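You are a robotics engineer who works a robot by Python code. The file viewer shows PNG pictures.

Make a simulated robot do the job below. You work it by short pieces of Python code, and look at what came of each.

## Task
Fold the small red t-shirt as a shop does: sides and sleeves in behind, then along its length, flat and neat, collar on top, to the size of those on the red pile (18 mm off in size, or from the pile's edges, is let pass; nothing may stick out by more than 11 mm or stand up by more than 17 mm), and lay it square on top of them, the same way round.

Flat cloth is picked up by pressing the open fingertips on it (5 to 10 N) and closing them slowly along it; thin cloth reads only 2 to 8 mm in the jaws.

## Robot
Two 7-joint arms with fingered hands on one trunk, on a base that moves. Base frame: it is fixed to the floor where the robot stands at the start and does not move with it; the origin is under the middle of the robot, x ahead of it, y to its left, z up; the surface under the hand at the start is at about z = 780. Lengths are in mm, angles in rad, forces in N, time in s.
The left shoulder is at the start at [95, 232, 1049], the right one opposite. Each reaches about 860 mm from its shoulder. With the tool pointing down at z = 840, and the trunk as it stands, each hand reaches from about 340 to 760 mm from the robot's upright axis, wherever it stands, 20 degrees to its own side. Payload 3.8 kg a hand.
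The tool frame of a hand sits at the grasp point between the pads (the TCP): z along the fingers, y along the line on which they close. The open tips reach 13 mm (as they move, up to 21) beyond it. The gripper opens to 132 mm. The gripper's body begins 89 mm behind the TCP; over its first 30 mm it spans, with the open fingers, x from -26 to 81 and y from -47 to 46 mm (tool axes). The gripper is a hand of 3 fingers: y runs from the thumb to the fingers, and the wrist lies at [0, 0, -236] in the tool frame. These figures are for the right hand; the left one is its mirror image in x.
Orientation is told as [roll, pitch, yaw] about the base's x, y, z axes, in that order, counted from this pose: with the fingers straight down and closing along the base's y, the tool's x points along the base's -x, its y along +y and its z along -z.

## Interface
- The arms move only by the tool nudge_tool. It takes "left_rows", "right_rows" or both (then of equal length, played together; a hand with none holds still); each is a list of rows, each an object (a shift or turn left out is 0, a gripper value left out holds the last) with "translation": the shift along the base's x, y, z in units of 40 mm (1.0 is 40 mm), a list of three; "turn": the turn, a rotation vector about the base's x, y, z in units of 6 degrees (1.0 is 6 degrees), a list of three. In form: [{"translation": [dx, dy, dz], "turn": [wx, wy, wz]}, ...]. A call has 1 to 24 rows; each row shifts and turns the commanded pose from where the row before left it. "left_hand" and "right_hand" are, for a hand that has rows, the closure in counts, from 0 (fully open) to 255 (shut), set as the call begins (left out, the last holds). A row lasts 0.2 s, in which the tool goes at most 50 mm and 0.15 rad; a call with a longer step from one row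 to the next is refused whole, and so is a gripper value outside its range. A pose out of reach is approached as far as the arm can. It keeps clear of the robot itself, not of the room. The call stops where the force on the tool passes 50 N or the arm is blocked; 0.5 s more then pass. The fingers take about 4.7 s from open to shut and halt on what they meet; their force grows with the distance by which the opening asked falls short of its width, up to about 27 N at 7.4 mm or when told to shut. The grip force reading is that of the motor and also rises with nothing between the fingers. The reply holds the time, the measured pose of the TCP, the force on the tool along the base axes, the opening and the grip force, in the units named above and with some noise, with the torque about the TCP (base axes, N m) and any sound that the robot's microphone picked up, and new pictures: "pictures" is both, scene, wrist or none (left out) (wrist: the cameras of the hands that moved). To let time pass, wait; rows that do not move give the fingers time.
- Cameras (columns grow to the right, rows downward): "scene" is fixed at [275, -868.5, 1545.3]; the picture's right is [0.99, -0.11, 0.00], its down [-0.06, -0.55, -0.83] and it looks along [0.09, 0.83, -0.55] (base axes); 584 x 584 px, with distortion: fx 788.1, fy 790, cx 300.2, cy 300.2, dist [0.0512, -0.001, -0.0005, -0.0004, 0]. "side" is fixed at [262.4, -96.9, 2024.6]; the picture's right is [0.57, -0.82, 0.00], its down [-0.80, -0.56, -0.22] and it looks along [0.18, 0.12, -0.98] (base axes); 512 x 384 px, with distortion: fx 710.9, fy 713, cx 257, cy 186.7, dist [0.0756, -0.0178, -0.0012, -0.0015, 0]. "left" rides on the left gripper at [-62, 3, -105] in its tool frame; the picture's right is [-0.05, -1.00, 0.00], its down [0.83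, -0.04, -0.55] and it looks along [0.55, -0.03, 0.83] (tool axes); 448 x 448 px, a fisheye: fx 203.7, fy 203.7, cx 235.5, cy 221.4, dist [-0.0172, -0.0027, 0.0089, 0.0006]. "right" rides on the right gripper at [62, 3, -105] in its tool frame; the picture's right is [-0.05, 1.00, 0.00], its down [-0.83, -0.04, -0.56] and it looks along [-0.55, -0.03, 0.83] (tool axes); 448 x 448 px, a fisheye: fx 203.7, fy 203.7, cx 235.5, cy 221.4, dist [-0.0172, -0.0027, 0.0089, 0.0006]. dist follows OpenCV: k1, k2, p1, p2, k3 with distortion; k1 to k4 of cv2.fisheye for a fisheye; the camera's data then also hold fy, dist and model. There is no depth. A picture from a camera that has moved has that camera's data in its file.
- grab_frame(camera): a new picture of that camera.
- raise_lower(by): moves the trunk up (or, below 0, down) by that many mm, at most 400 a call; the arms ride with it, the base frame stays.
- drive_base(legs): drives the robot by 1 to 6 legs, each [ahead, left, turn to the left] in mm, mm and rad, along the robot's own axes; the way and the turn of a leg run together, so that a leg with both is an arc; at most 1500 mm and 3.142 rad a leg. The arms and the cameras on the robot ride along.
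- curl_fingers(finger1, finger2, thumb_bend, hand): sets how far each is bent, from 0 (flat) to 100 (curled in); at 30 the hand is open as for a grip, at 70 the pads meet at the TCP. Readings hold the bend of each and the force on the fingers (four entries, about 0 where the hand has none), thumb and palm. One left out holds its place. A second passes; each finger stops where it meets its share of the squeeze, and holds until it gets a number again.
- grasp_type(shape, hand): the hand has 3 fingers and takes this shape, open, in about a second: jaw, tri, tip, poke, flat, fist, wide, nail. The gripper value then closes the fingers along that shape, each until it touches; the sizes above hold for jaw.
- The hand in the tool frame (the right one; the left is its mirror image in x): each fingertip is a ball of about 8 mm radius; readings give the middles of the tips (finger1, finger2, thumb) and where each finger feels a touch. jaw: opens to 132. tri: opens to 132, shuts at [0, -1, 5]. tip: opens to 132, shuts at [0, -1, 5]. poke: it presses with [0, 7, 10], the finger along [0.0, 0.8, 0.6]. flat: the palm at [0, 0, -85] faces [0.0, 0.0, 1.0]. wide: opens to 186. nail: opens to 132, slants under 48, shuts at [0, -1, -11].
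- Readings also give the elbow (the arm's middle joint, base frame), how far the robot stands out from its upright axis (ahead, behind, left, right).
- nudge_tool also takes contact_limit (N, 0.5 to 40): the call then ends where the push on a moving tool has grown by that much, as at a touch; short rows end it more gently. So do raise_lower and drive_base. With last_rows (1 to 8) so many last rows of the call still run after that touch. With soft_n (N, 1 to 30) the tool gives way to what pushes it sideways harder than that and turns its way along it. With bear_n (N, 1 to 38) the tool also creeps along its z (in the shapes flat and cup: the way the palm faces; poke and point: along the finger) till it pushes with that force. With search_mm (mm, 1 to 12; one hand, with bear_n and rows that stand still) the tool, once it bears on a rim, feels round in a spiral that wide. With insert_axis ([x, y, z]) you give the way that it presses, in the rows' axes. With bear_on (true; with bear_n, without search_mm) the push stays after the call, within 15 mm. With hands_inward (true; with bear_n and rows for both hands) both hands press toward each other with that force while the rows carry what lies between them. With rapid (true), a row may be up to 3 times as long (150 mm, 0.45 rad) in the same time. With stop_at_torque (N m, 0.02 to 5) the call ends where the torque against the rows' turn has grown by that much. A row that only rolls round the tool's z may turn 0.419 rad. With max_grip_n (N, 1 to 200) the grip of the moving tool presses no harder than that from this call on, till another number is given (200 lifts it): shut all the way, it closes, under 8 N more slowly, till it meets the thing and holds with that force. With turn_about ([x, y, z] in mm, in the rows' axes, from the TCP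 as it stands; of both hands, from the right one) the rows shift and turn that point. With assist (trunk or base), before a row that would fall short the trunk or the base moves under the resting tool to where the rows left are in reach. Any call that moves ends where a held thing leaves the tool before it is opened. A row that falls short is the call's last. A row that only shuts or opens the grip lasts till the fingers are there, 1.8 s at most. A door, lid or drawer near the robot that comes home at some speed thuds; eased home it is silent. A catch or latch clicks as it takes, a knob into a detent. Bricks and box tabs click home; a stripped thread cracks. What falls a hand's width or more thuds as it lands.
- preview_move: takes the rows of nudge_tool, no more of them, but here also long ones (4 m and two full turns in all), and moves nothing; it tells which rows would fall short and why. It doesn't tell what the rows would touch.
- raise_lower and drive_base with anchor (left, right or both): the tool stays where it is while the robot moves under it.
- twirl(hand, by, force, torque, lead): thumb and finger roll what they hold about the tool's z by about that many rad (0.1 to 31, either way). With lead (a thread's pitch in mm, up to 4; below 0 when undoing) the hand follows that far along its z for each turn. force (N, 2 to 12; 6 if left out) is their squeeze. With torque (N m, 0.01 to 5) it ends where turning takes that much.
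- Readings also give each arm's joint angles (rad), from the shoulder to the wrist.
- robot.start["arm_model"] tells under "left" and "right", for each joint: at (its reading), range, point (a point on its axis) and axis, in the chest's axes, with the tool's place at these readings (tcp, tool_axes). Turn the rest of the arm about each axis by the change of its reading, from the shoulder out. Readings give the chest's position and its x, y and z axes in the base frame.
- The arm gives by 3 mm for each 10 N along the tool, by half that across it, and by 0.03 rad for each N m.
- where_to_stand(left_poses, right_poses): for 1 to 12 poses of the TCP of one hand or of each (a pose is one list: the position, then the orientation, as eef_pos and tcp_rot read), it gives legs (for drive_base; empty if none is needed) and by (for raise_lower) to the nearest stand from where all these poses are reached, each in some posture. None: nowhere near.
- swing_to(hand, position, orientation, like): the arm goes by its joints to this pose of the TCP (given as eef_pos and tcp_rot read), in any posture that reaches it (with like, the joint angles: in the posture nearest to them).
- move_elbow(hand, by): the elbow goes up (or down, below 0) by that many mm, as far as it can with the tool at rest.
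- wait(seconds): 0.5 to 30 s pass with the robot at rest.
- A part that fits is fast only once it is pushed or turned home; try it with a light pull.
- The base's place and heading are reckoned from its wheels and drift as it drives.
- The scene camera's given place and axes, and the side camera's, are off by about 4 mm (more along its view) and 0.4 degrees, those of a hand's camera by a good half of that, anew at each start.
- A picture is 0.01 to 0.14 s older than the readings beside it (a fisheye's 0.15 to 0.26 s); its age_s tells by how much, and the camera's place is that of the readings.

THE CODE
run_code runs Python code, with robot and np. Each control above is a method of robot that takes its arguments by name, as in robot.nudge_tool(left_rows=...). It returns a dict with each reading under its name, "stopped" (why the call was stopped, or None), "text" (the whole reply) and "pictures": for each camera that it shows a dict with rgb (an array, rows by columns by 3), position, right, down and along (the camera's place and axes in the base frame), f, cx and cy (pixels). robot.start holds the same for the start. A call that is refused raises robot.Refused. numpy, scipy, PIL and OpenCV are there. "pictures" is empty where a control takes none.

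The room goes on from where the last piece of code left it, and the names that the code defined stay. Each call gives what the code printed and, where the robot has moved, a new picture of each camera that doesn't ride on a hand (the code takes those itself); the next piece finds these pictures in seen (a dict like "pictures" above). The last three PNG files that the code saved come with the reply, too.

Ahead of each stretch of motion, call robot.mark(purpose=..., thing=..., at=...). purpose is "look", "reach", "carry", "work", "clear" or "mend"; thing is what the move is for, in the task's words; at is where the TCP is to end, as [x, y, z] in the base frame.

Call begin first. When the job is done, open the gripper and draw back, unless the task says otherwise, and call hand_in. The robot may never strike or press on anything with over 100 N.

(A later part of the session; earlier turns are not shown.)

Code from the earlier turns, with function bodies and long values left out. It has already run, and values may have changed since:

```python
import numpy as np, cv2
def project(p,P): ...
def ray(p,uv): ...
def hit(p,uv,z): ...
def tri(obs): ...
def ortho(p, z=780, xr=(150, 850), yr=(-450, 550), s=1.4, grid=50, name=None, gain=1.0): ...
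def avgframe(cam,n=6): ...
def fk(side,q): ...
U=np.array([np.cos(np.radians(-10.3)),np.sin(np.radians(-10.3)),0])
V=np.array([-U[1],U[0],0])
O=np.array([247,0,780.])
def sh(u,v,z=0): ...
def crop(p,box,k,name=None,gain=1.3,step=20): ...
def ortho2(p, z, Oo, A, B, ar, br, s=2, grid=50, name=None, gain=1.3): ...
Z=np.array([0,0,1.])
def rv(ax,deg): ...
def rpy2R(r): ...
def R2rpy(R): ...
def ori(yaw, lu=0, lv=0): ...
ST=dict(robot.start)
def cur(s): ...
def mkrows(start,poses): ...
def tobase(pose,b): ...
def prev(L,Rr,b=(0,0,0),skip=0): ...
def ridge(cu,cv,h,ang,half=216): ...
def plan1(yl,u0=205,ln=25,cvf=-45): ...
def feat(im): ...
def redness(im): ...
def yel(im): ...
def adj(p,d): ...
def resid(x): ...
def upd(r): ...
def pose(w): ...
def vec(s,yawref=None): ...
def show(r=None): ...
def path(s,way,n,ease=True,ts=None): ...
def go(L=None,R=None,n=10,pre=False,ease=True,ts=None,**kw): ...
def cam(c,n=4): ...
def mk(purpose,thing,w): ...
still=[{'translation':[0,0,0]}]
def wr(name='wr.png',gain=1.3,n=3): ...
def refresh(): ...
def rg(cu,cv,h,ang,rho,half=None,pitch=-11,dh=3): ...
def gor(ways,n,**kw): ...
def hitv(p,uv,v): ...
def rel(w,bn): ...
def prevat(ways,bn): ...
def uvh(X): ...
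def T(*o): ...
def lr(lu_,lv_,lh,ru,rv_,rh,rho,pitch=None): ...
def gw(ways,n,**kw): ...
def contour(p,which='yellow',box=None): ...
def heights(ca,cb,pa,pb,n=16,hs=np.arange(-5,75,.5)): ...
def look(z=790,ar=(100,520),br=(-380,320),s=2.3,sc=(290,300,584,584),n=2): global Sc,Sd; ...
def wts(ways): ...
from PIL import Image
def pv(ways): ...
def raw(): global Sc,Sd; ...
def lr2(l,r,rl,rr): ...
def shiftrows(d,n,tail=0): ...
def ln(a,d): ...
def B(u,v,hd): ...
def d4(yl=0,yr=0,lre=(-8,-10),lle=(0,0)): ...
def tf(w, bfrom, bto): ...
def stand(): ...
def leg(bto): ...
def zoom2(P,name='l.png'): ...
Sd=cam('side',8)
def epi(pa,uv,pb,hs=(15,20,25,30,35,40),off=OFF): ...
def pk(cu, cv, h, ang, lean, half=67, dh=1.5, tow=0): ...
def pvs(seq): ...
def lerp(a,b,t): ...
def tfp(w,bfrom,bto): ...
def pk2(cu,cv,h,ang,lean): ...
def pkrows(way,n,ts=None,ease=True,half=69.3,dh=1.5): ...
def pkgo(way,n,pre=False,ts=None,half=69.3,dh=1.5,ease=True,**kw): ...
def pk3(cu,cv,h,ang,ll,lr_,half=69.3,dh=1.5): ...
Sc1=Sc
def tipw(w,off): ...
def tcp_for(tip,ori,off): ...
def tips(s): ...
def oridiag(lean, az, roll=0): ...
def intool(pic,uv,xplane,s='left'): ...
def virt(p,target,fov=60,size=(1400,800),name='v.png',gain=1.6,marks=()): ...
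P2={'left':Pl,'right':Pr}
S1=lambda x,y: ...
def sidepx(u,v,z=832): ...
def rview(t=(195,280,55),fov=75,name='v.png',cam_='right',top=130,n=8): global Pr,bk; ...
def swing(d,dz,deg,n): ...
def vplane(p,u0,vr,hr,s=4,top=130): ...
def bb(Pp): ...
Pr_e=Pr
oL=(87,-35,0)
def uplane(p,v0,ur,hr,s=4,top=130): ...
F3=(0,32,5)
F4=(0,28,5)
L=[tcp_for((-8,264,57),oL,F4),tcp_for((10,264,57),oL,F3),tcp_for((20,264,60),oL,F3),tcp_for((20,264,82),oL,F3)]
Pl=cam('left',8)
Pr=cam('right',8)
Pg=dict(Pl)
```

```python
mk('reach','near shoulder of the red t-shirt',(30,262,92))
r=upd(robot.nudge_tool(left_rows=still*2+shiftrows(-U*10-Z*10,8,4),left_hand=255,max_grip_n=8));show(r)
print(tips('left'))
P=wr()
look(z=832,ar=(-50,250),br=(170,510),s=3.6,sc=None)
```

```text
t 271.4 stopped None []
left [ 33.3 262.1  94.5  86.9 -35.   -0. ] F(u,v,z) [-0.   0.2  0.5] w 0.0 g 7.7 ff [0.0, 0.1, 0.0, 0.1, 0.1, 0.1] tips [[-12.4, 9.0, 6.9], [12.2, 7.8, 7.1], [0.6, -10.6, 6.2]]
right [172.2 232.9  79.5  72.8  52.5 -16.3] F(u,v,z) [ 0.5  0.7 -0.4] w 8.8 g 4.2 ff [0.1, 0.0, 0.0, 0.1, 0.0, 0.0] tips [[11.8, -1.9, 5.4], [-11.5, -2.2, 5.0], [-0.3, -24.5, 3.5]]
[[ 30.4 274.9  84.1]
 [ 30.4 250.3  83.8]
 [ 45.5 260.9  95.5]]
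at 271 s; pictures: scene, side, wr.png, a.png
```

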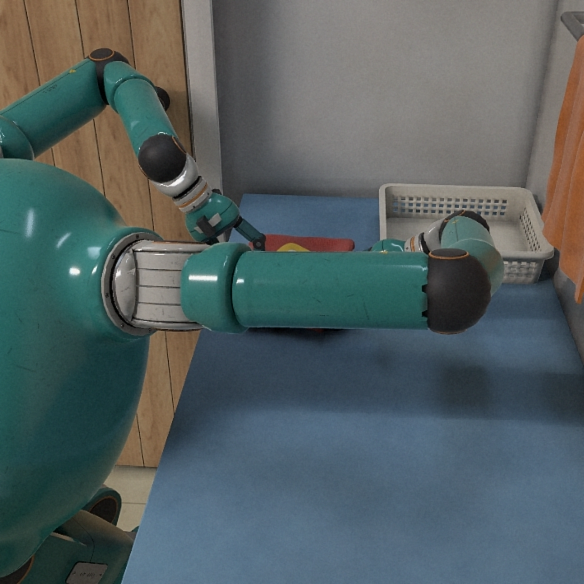

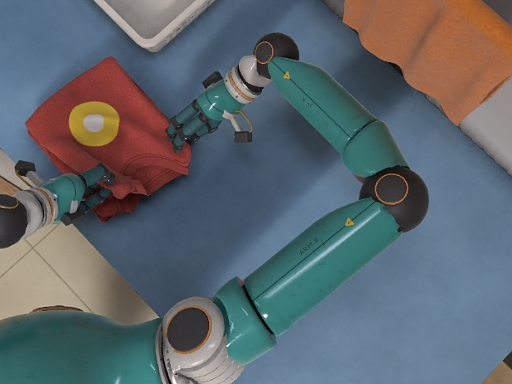

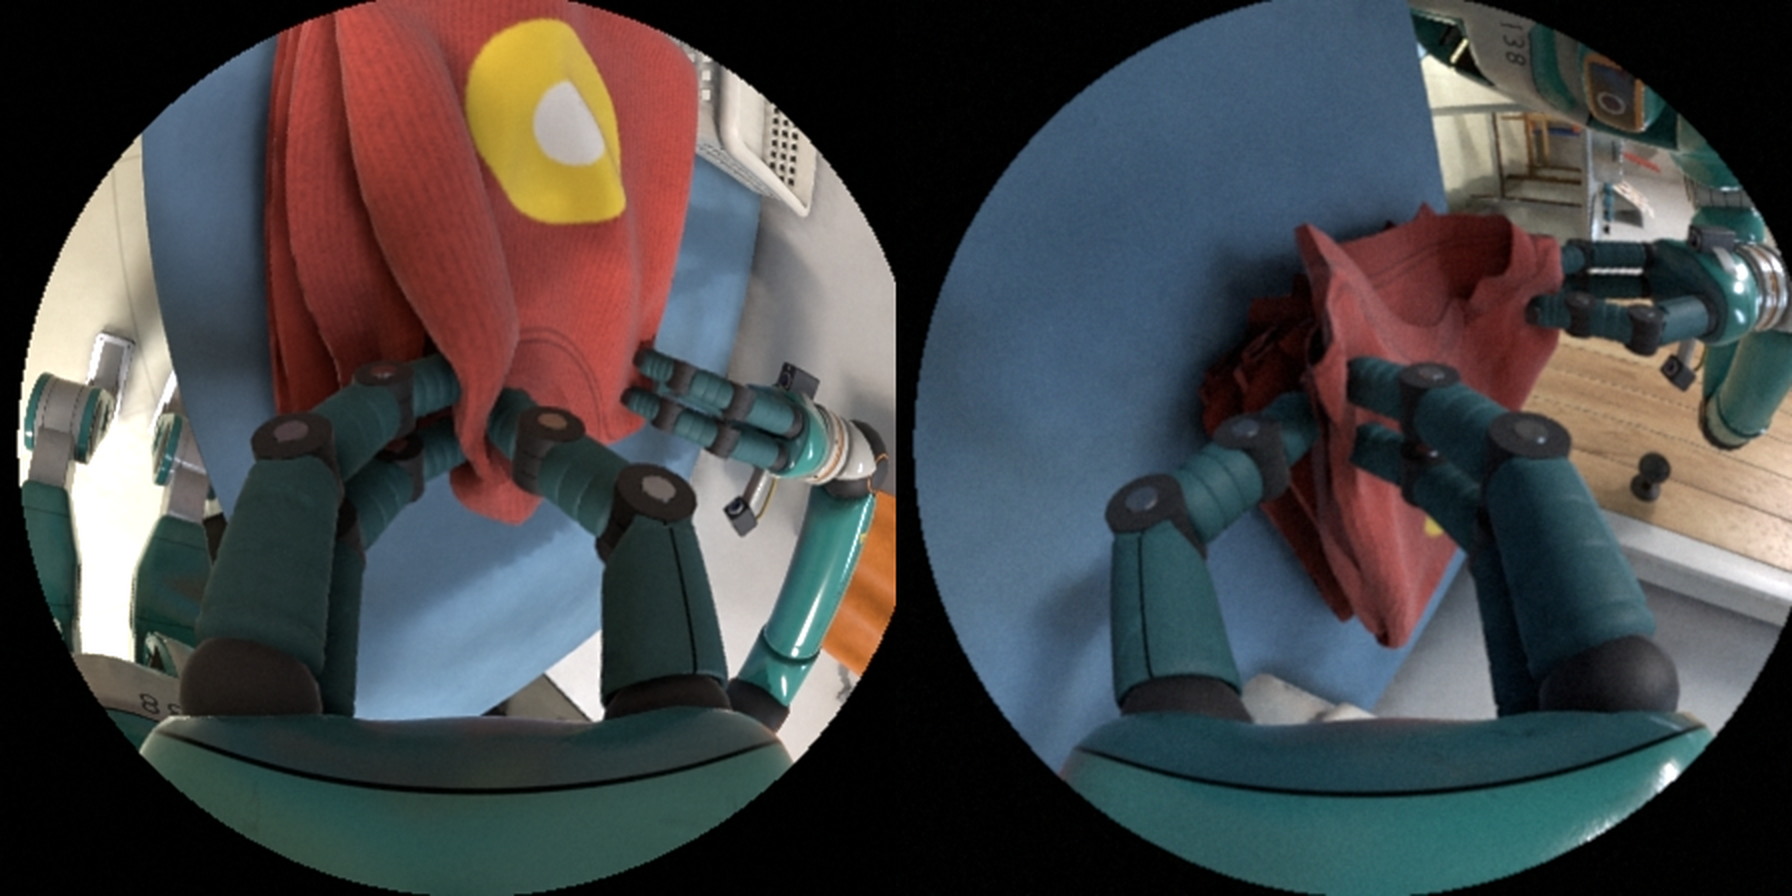

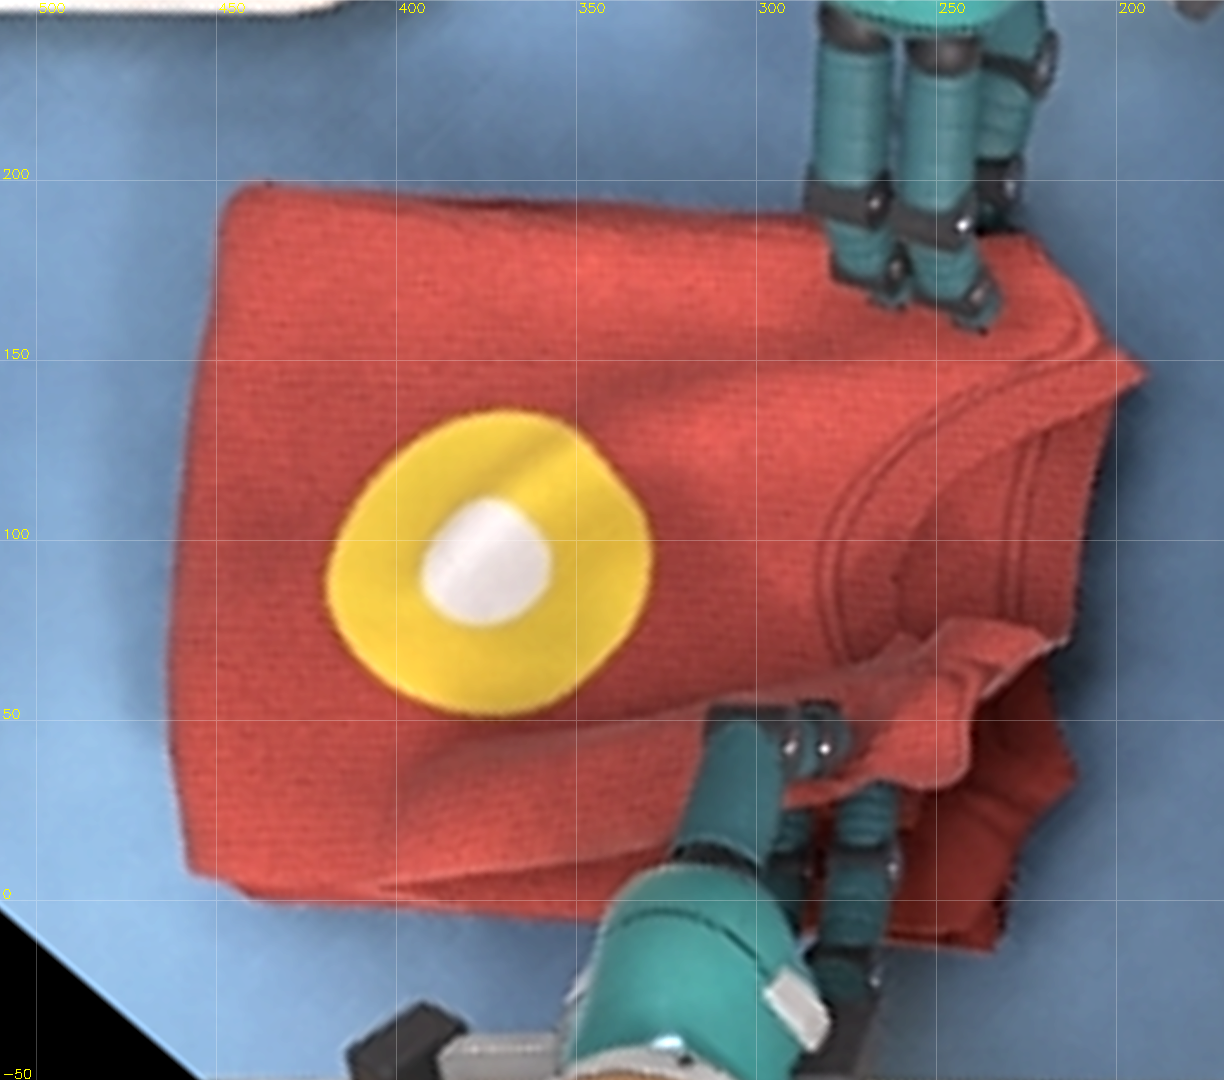

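```python
mk('work','top half of the folded red t-shirt',(12,284,80))
r=upd(robot.nudge_tool(left_rows=swing((-22,0),-12,0,4)+swing((0,20),-2,0,6),right_rows=still*4+swing((2,24),0,2,6)));show(r)
print(tips('left'),tips('right'))
P=wr()
look(z=832,ar=(-50,250),br=(170,510),s=3.6,sc=None)
rview(t=(130,300,60),fov=95,name='v.png')
```

```text
t 273.9 stopped None []
left [ 11.4 282.5  81.2  86.9 -35.    0. ] F(u,v,z) [-0.1 -0.2  0.4] w 0.0 g 8.5 ff [0.0, 0.0, 0.0, 0.0, 0.0, 0.0] tips [[-12.4, 9.0, 6.9], [12.2, 7.8, 7.1], [0.6, -10.6, 6.2]]
right [173.8 257.1  79.6  75.   53.2 -14.1] F(u,v,z) [ 0.4 -0.  -0.2] w 8.8 g 3.6 ff [0.1, 0.0, 0.1, 0.0, 0.0, 0.0] tips [[12.7, -1.9, 4.6], [-11.5, -2.2, 5.0], [-0.3, -24.5, 3.5]]
[[  8.5 295.3  70.8]
 [  8.5 270.7  70.5]
 [ 23.6 281.3  82.2]] [[168.  245.5  75.4]
 [174.  269.   74.9]
 [184.7 254.5  57.5]]
at 274 s; pictures: scene, side, wr.png, a.png, v.png
```

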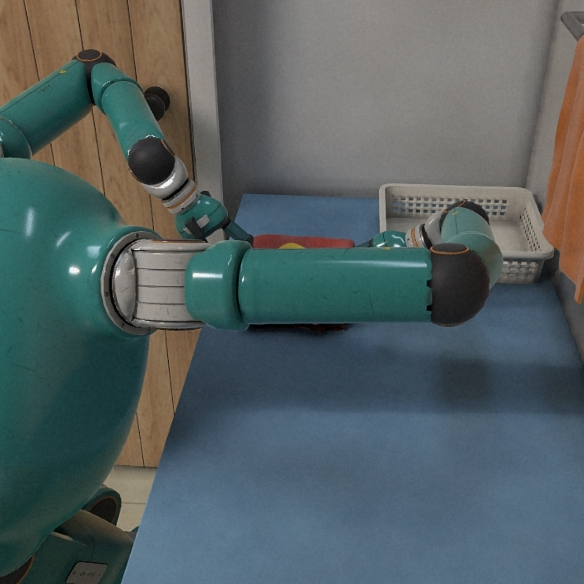

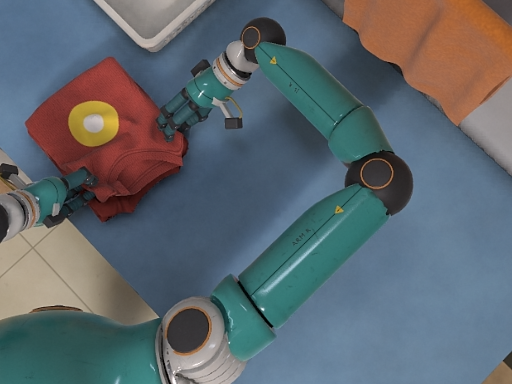

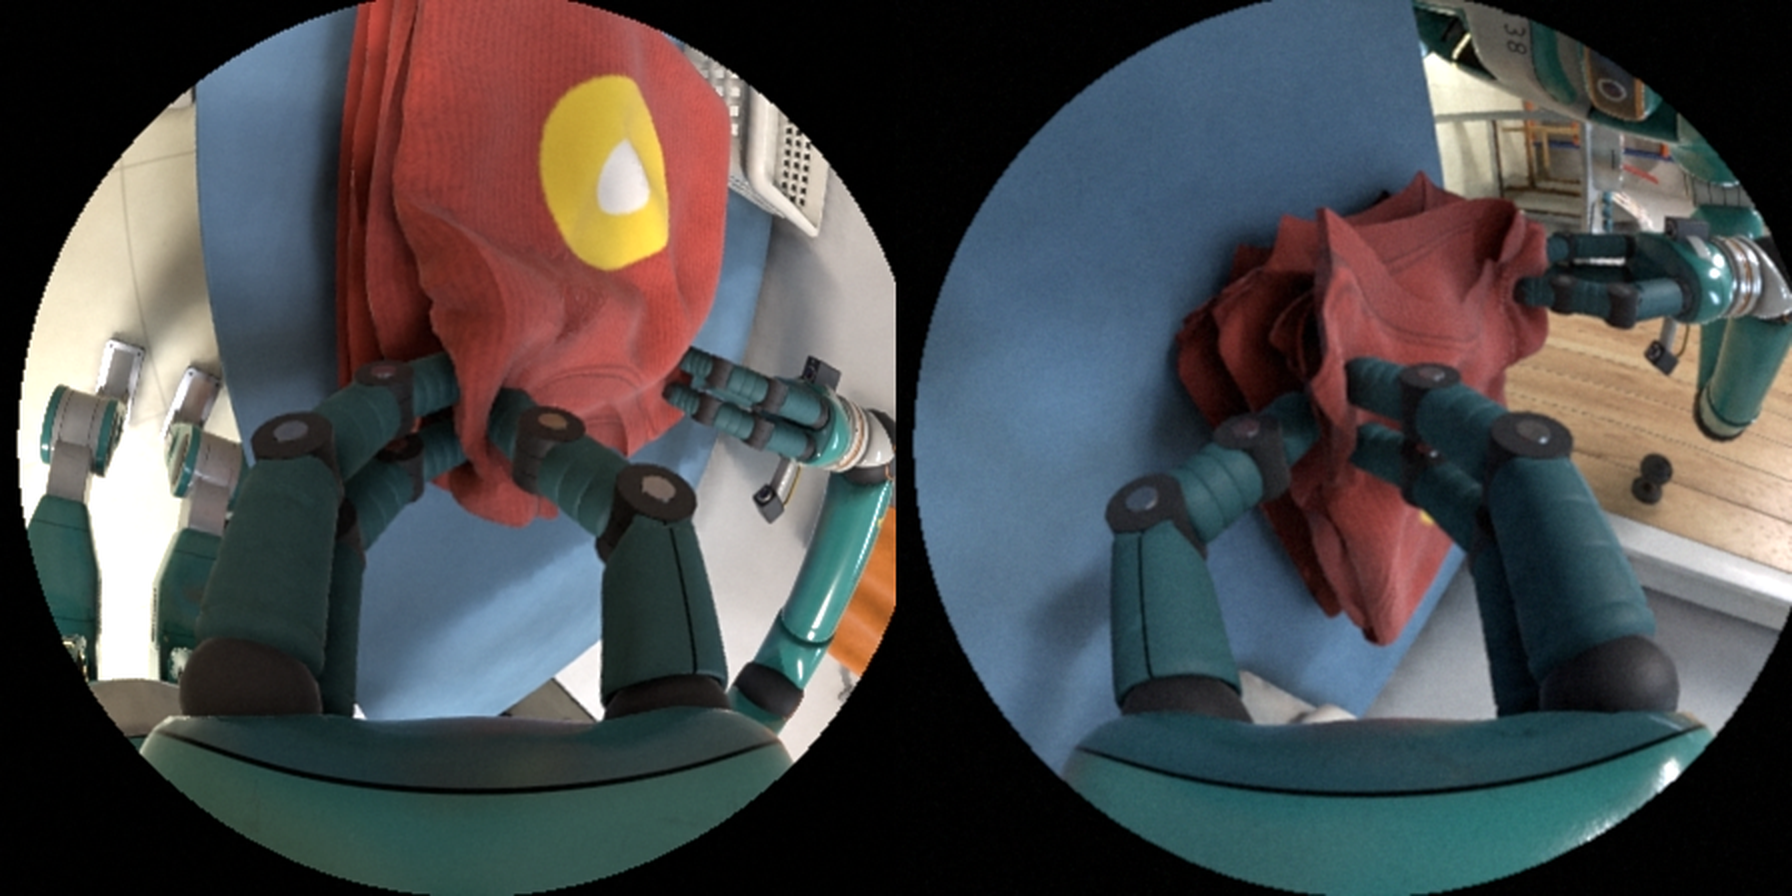

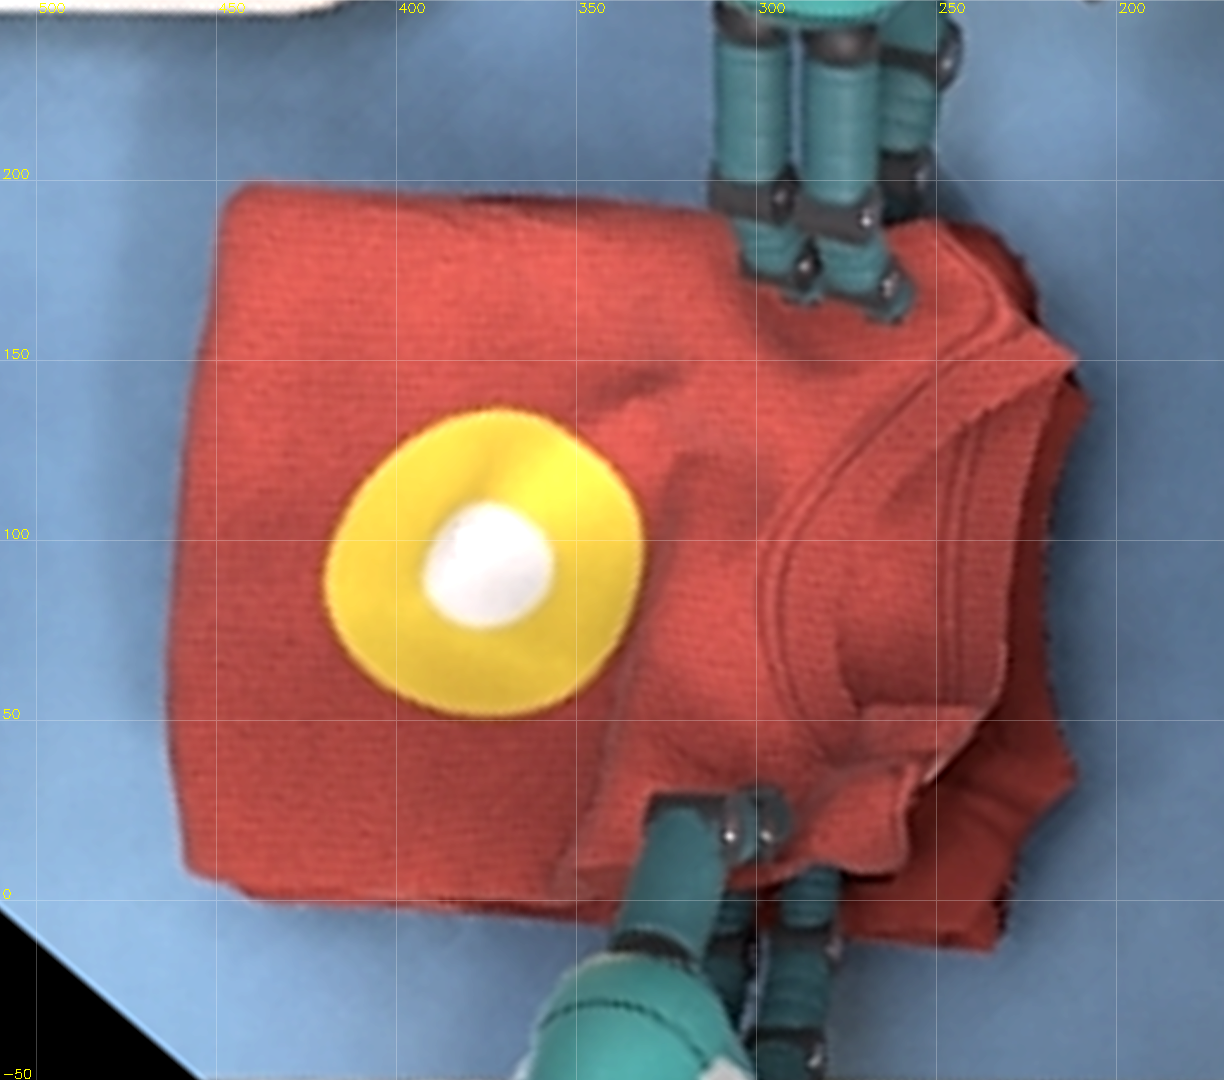

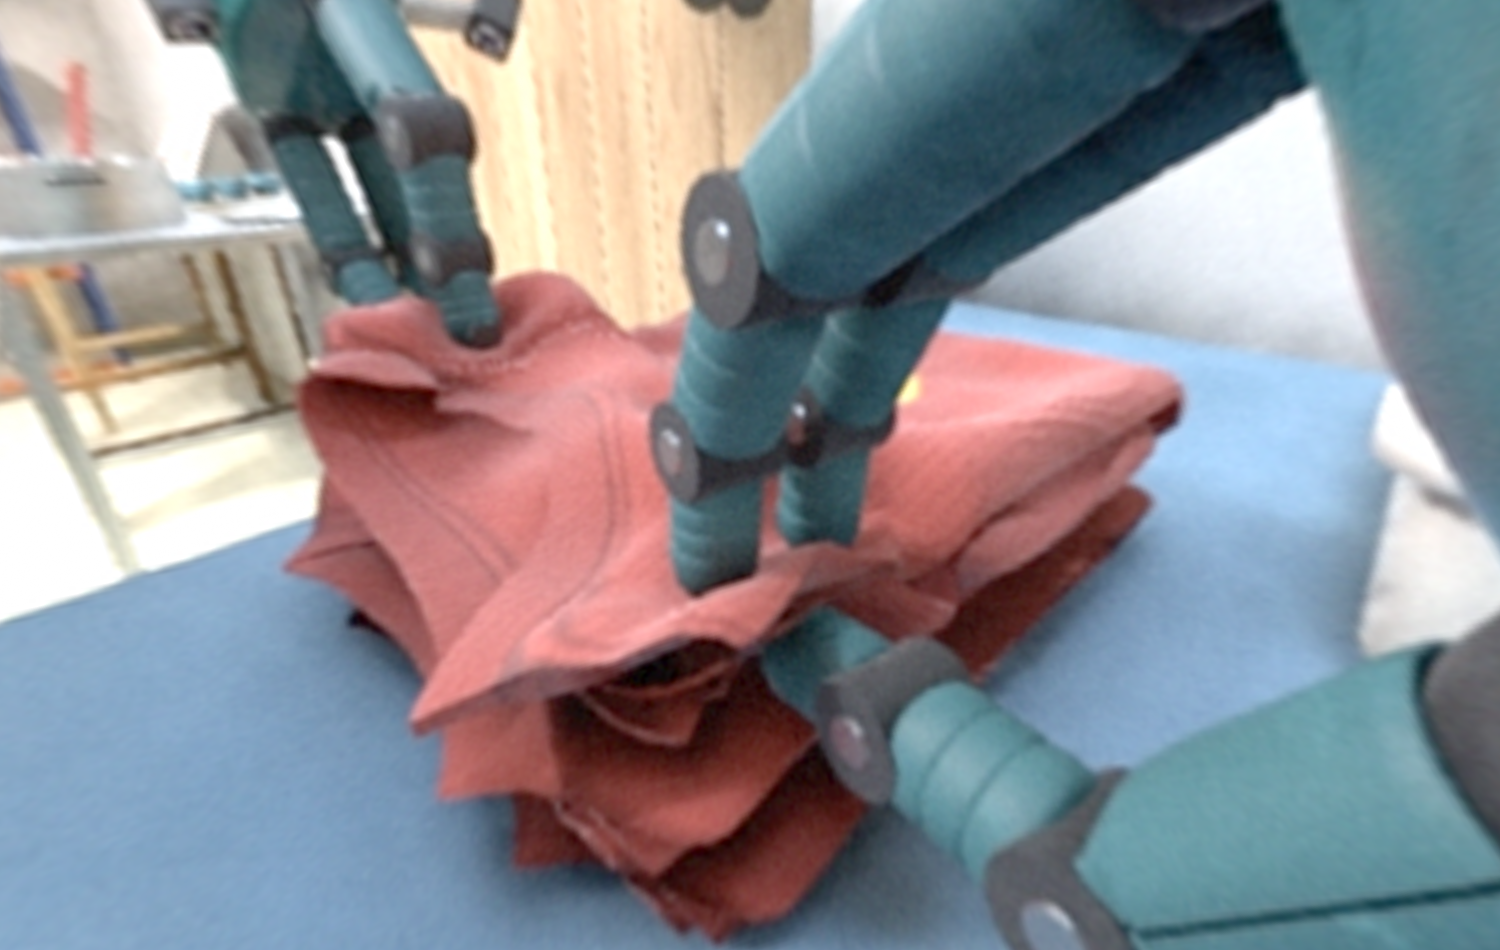

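```python
ortho2(Sd,880,O,U,V,(150,400),(320,560),s=4,name='a.png',gain=1.0,grid=20)
ortho2(Sc1,880,O,U,V,(150,400),(320,560),s=4,name='s.png',gain=1.2,grid=20)
Image.fromarray(np.vstack([vplane(Pr_e,195,(300,480),(0,100),s=6),vplane(P2['right'],192,(320,500),(0,100),s=6)])).save('r.png')
```

```text
at 274 s; pictures: a.png, s.png, r.png
```

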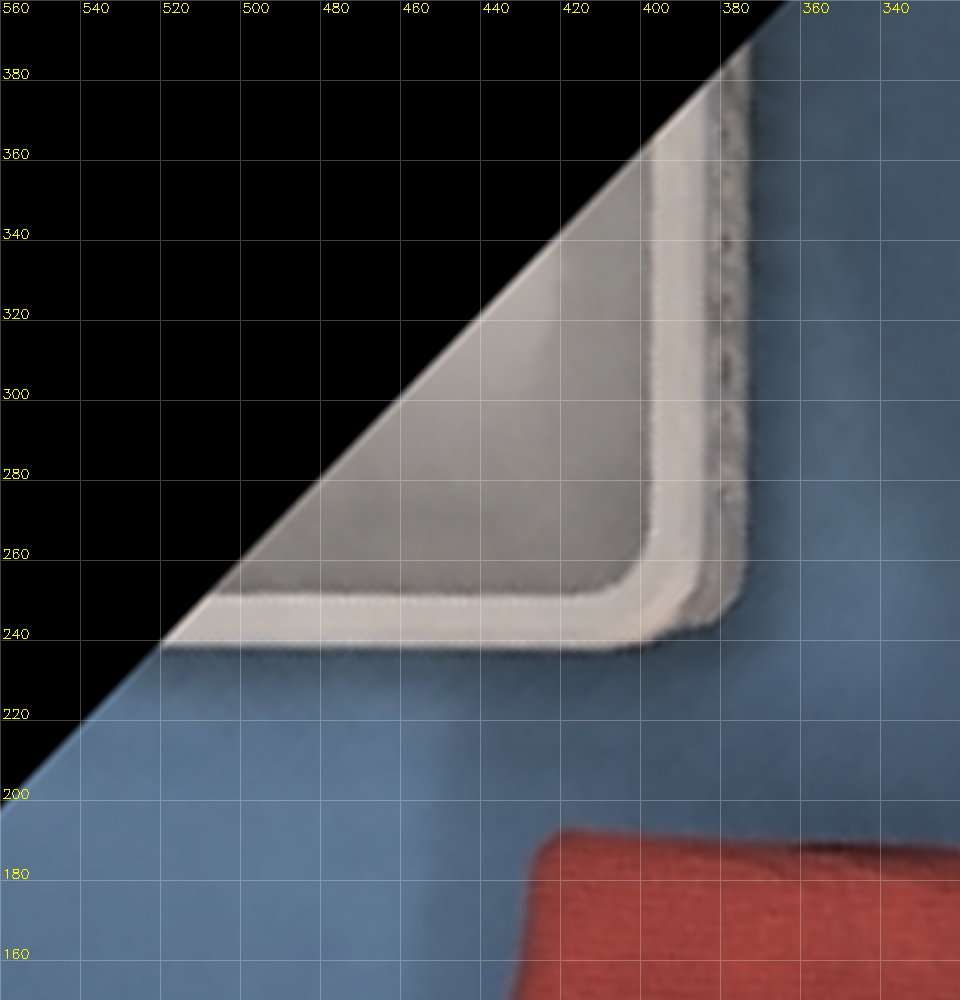

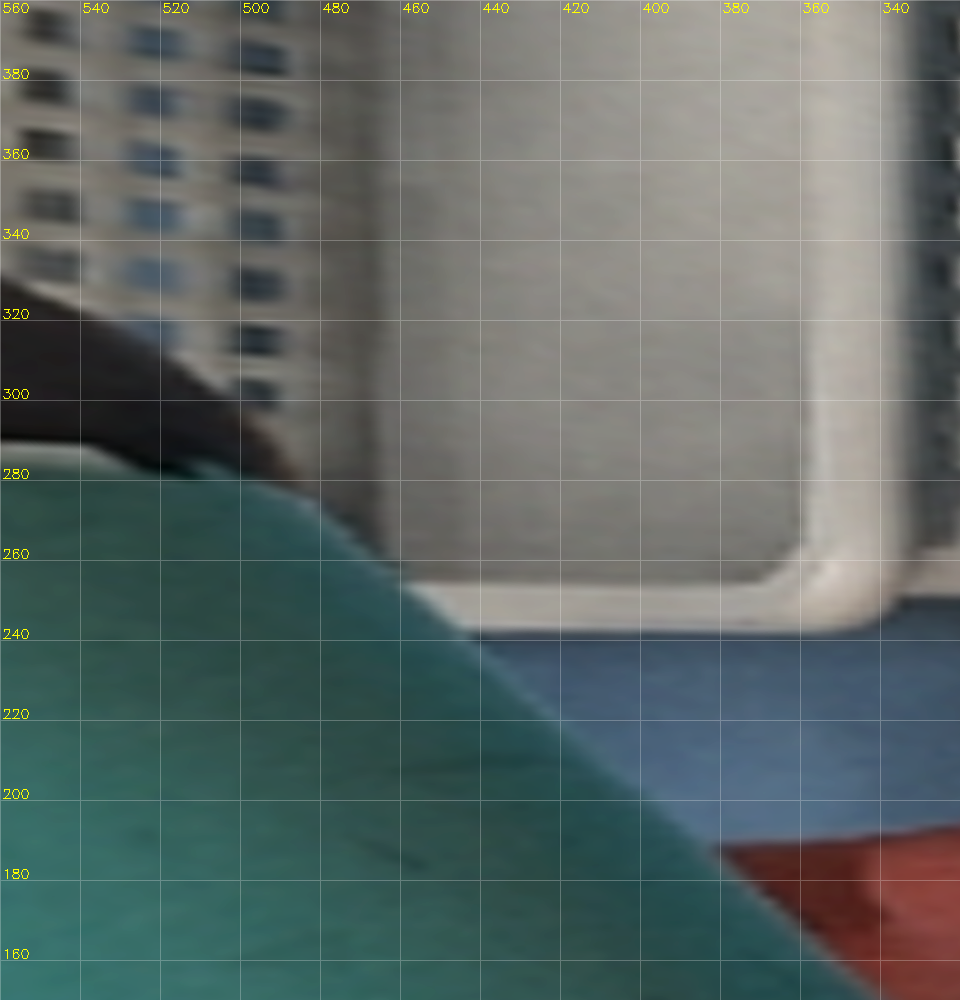

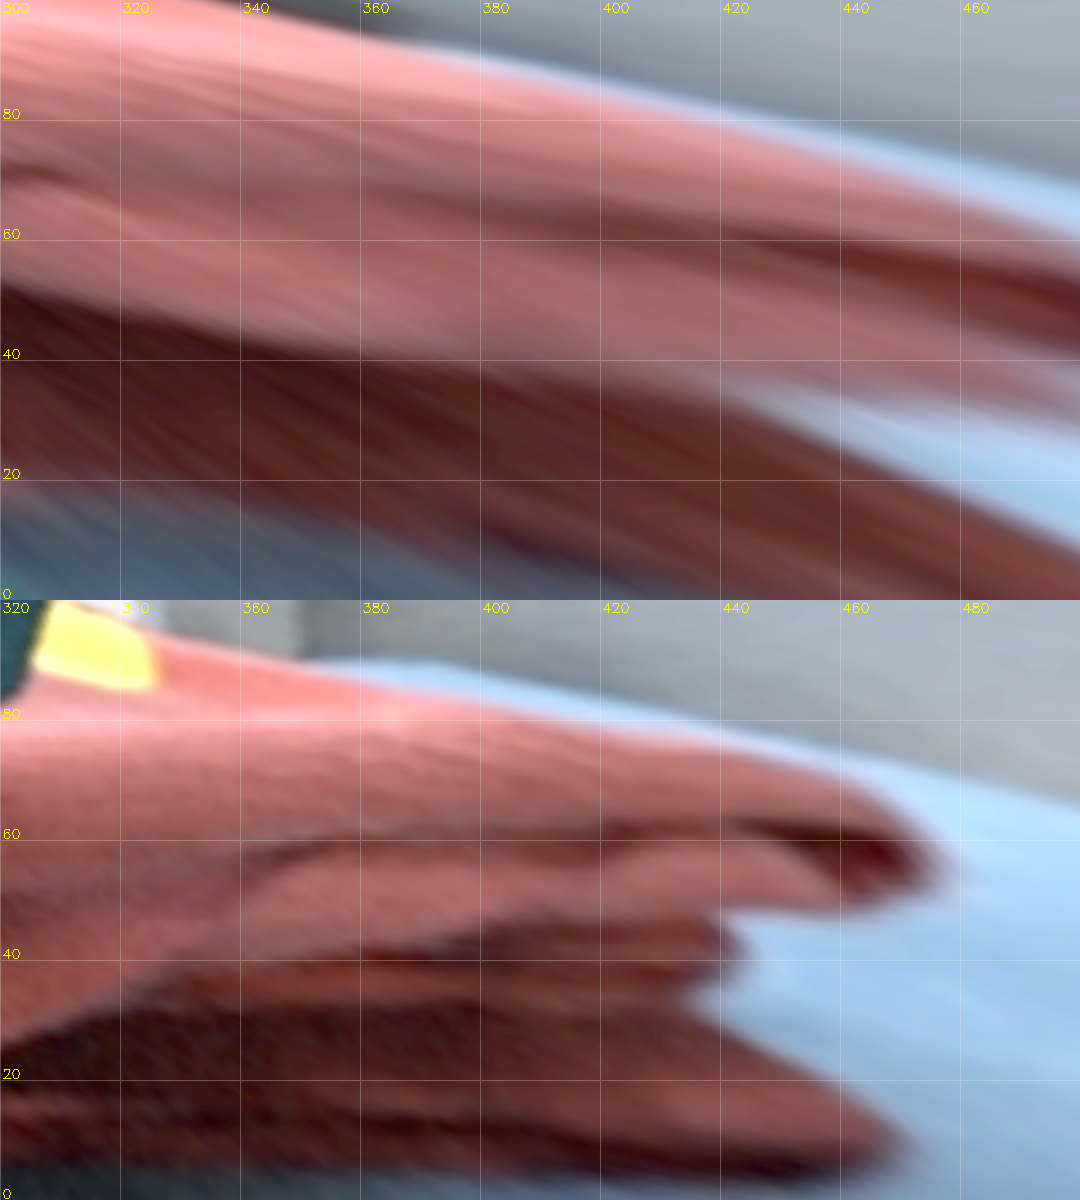

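```python
refresh()
a=vec('left');b=vec('right')
L=[tuple(a+np.array([-12,0,-5,0,0,0])),tuple(a+np.array([-34,0,-8,0,2,0])),tuple(a+np.array([-42,14,8,0,4,0]))]
R=[tuple(b+np.array([2,0,-2,0,0,0])),tuple(b+np.array([22,-2,-3,0,0,0])),tuple(b+np.array([42,6,12,-4,-3,-2]))]
mk('clear','shoulders of the red t-shirt',L[-1])
go(L,R,10,pre=True)
go(L,R,10,left_hand=200,right_hand=200)
print(tips('left'),tips('right'))
P=wr()
look(z=832,ar=(-50,250),br=(170,510),s=3.6,sc=None)
rview(t=(110,300,55),fov=85,name='v.png')
```

```text
left_rows max step 8.94288230053775 0.9293002861787645
right_rows max step 9.05109637264591 1.6951588264380635
every row is in reach
left fingertips at the last pose, as now bent (base frame): [[269.0, 310.0, 859.0], [265.0, 286.0, 859.0], [282.0, 294.0, 869.0]]
right fingertips at the last pose, as now bent (base frame): [[499.0, 211.0, 868.0], [510.0, 232.0, 867.0], [517.0, 214.0, 851.0]]
t 276.2 stopped None []
left [-29.8 296.5  89.3  87.1 -31.2   0.3] F(u,v,z) [ 0.1 -0.3  0.2] w 29.0 g 0.1 ff [0.0, 0.0, 0.0, 0.0, 0.0, 0.1] tips [[-12.2, 22.4, 4.7], [12.2, 24.2, 4.9], [0.9, -24.2, 3.7]]
right [216.2 263.3  91.6  70.9  50.1 -16.2] F(u,v,z) [ 0.3  0.4 -0.1] w 27.3 g 0.0 ff [0.0, 0.1, 0.1, 0.0, 0.0, 0.0] tips [[11.3, 21.9, 4.9], [-11.5, 21.4, 4.8], [-0.5, -22.8, 3.9]]
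[[-45.9 309.7  73.9]
 [-48.4 285.4  72.3]
 [ -7.2 294.4  98.7]] [[196.4 258.3 106.2]
 [204.  279.8 105.5]
 [226.4 260.   71.1]]
at 276 s; pictures: scene, side, wr.png, a.png, v.png
```

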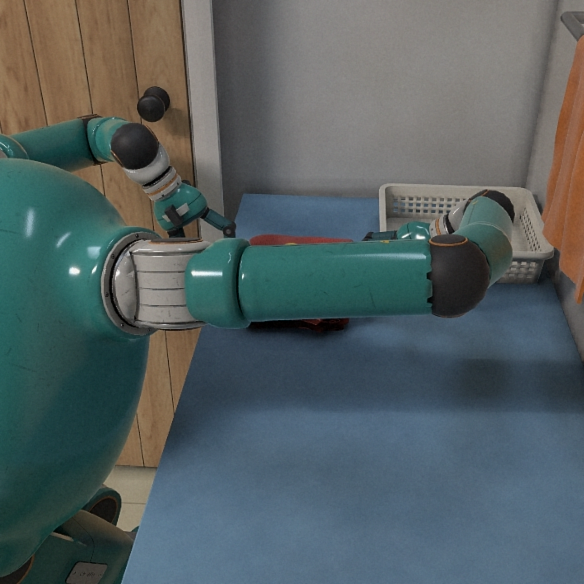

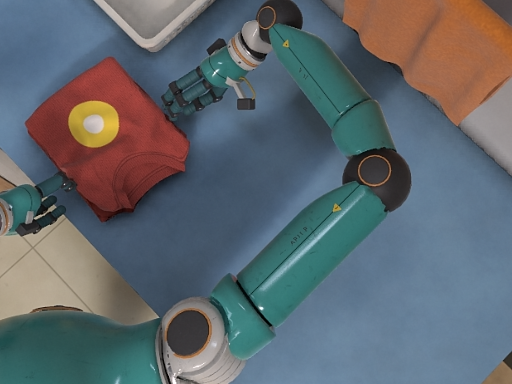

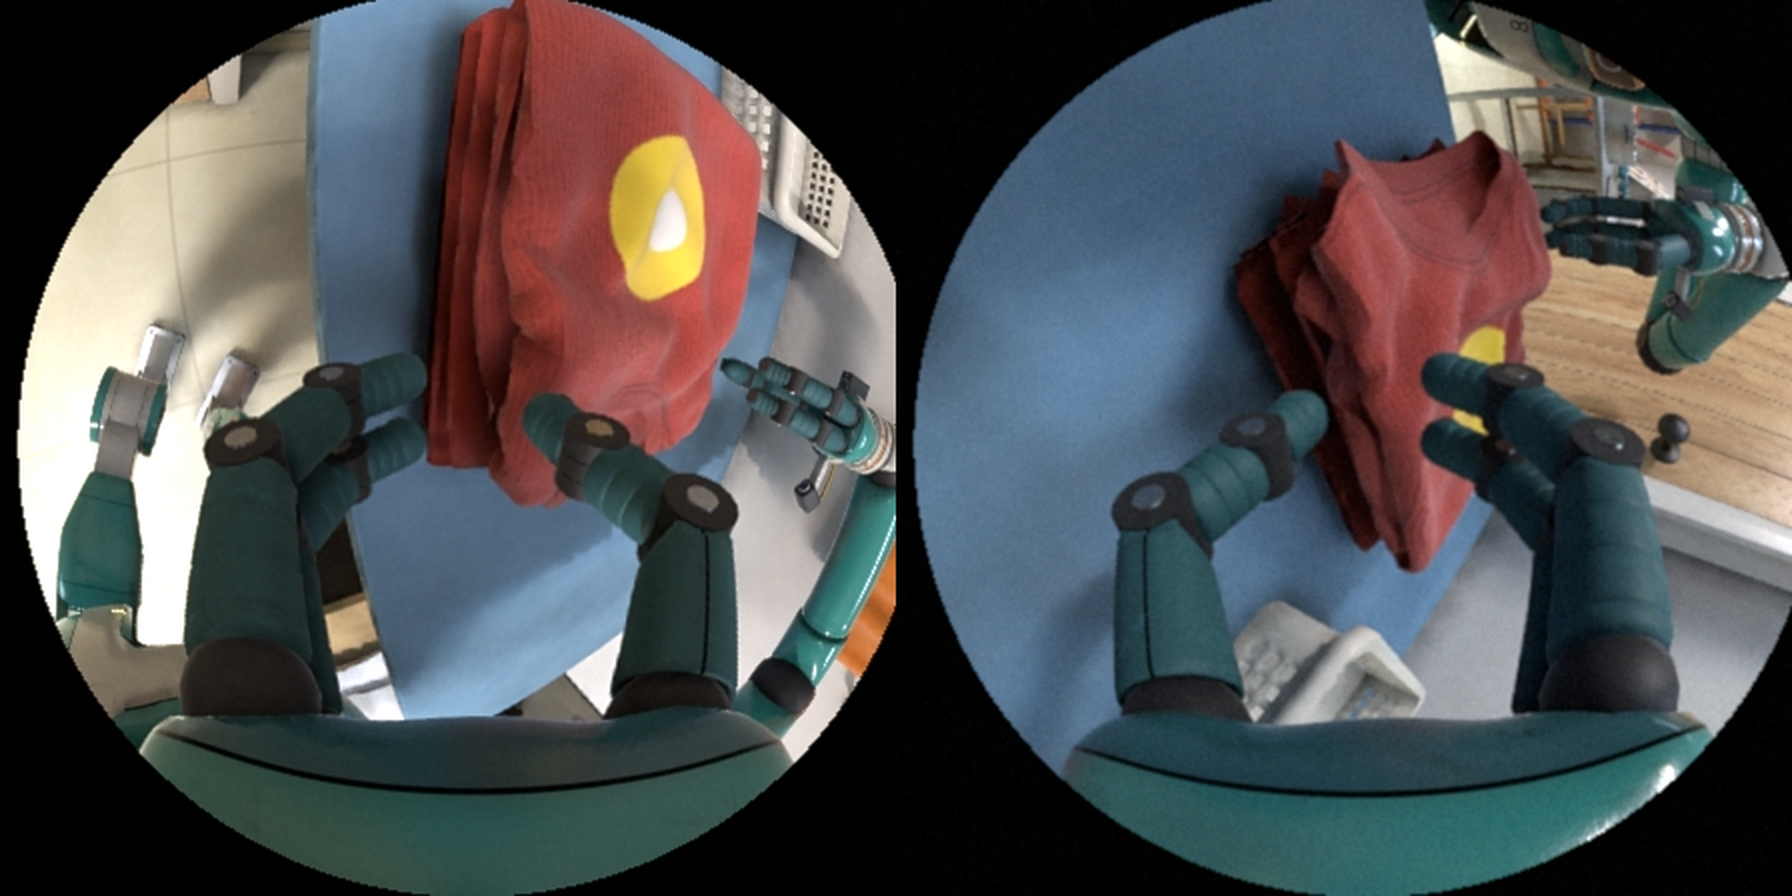

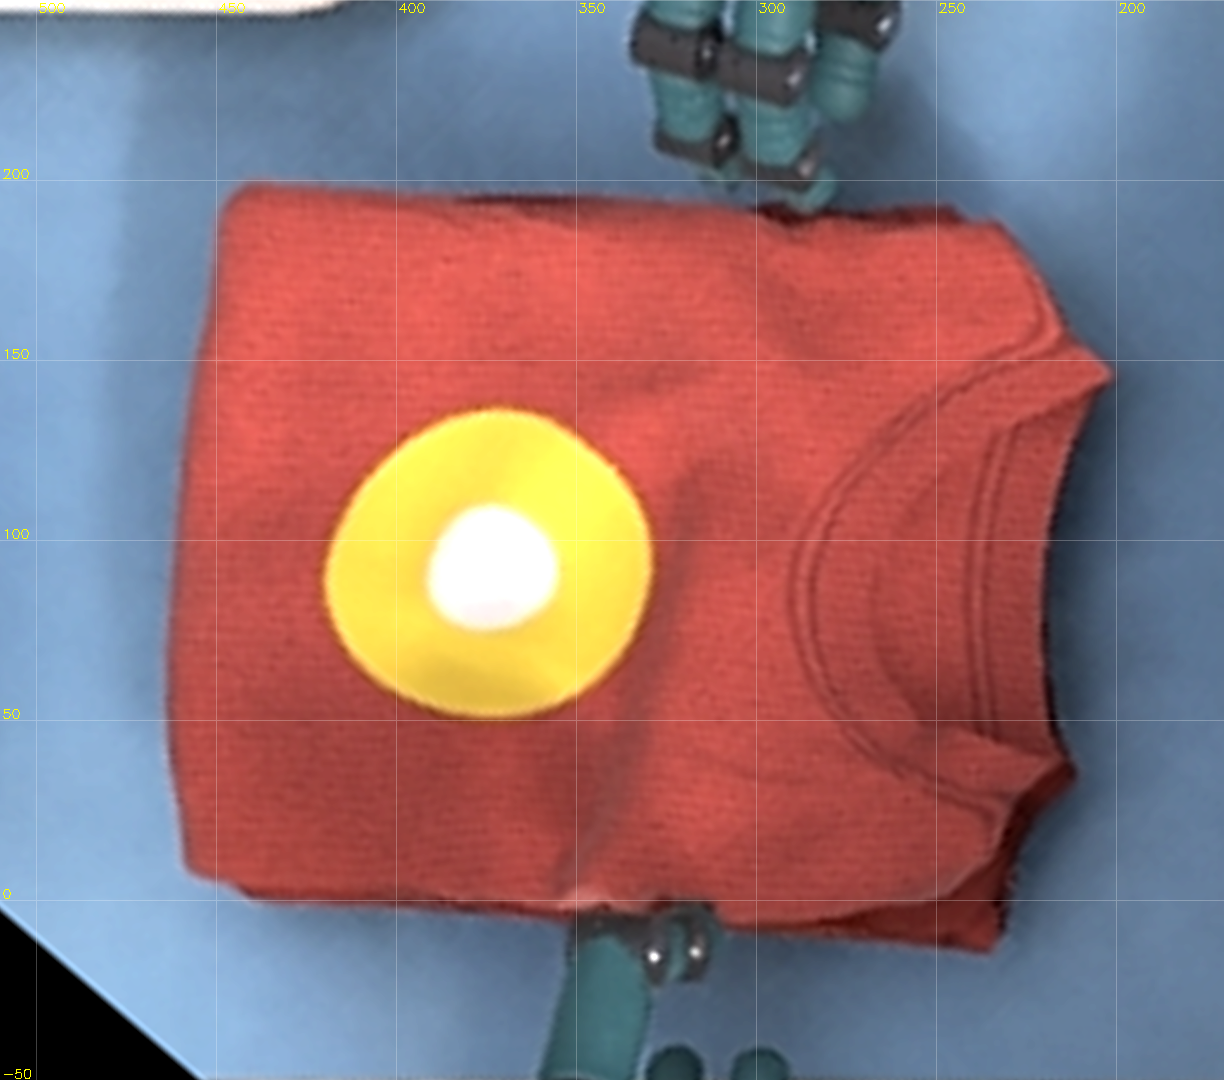

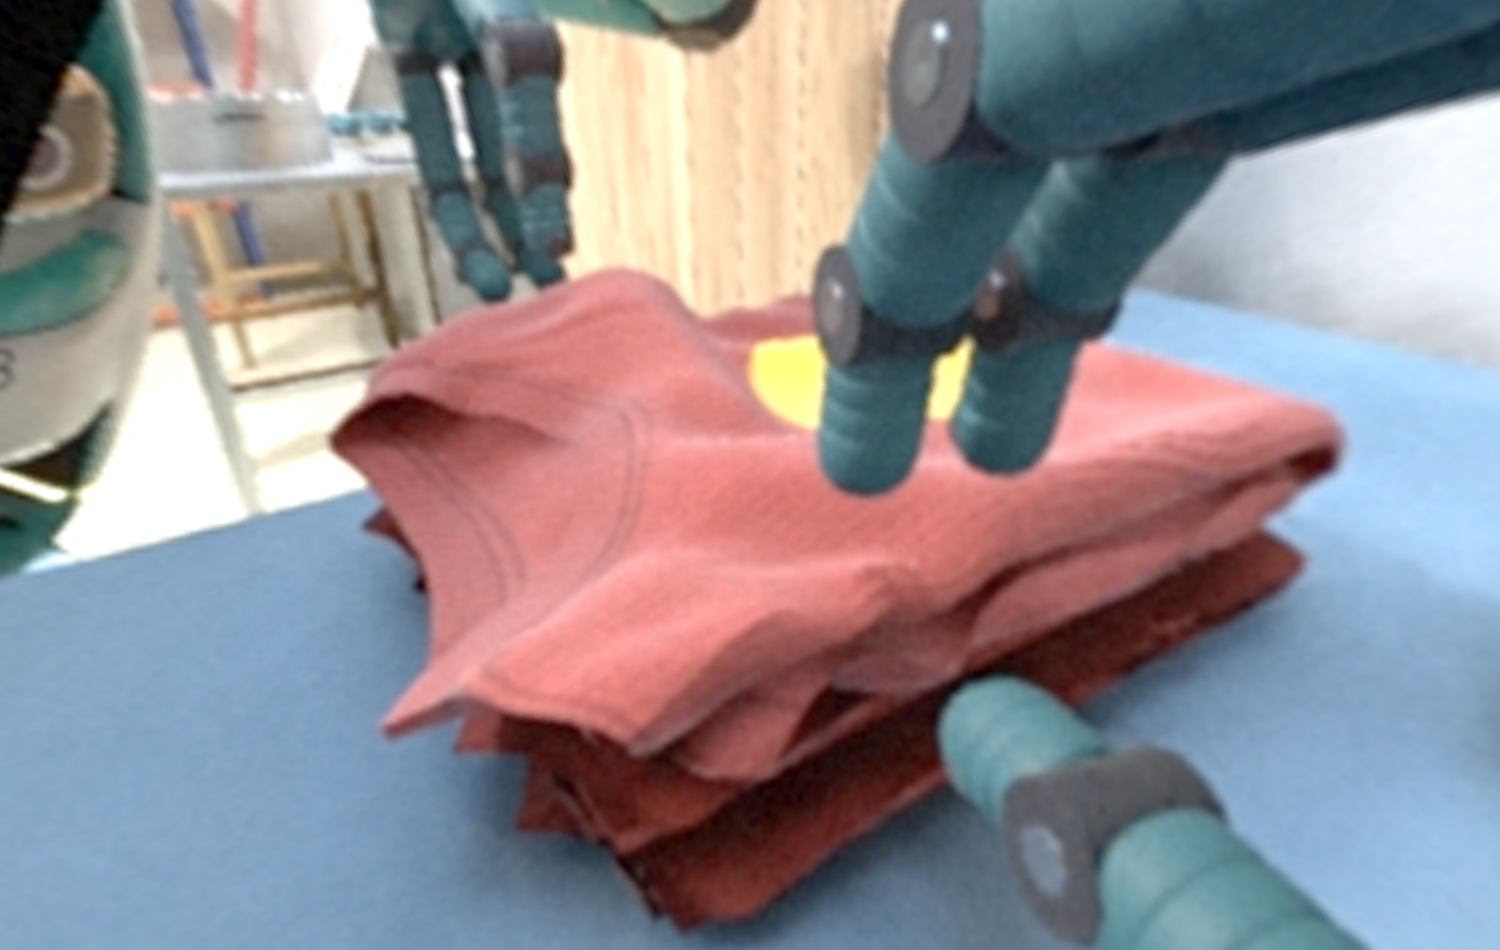

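```python
Pl=cam('left',10);print(uvh(np.array(Pl['position'])).round(),uvh(np.array(Pr['position'])).round(),uvh(np.array(ST['left_elbow'])).round())
Image.fromarray(np.vstack([vplane(Pl,3,(220,480),(10,110),s=5.5,top=190),vplane(Pr,198,(220,480),(10,110),s=5.5)])).save('l.png')
```

```text
[-83. 359. 178.] [274. 180. 158.] [-294.  545.  202.]
at 276 s; pictures: l.png
```

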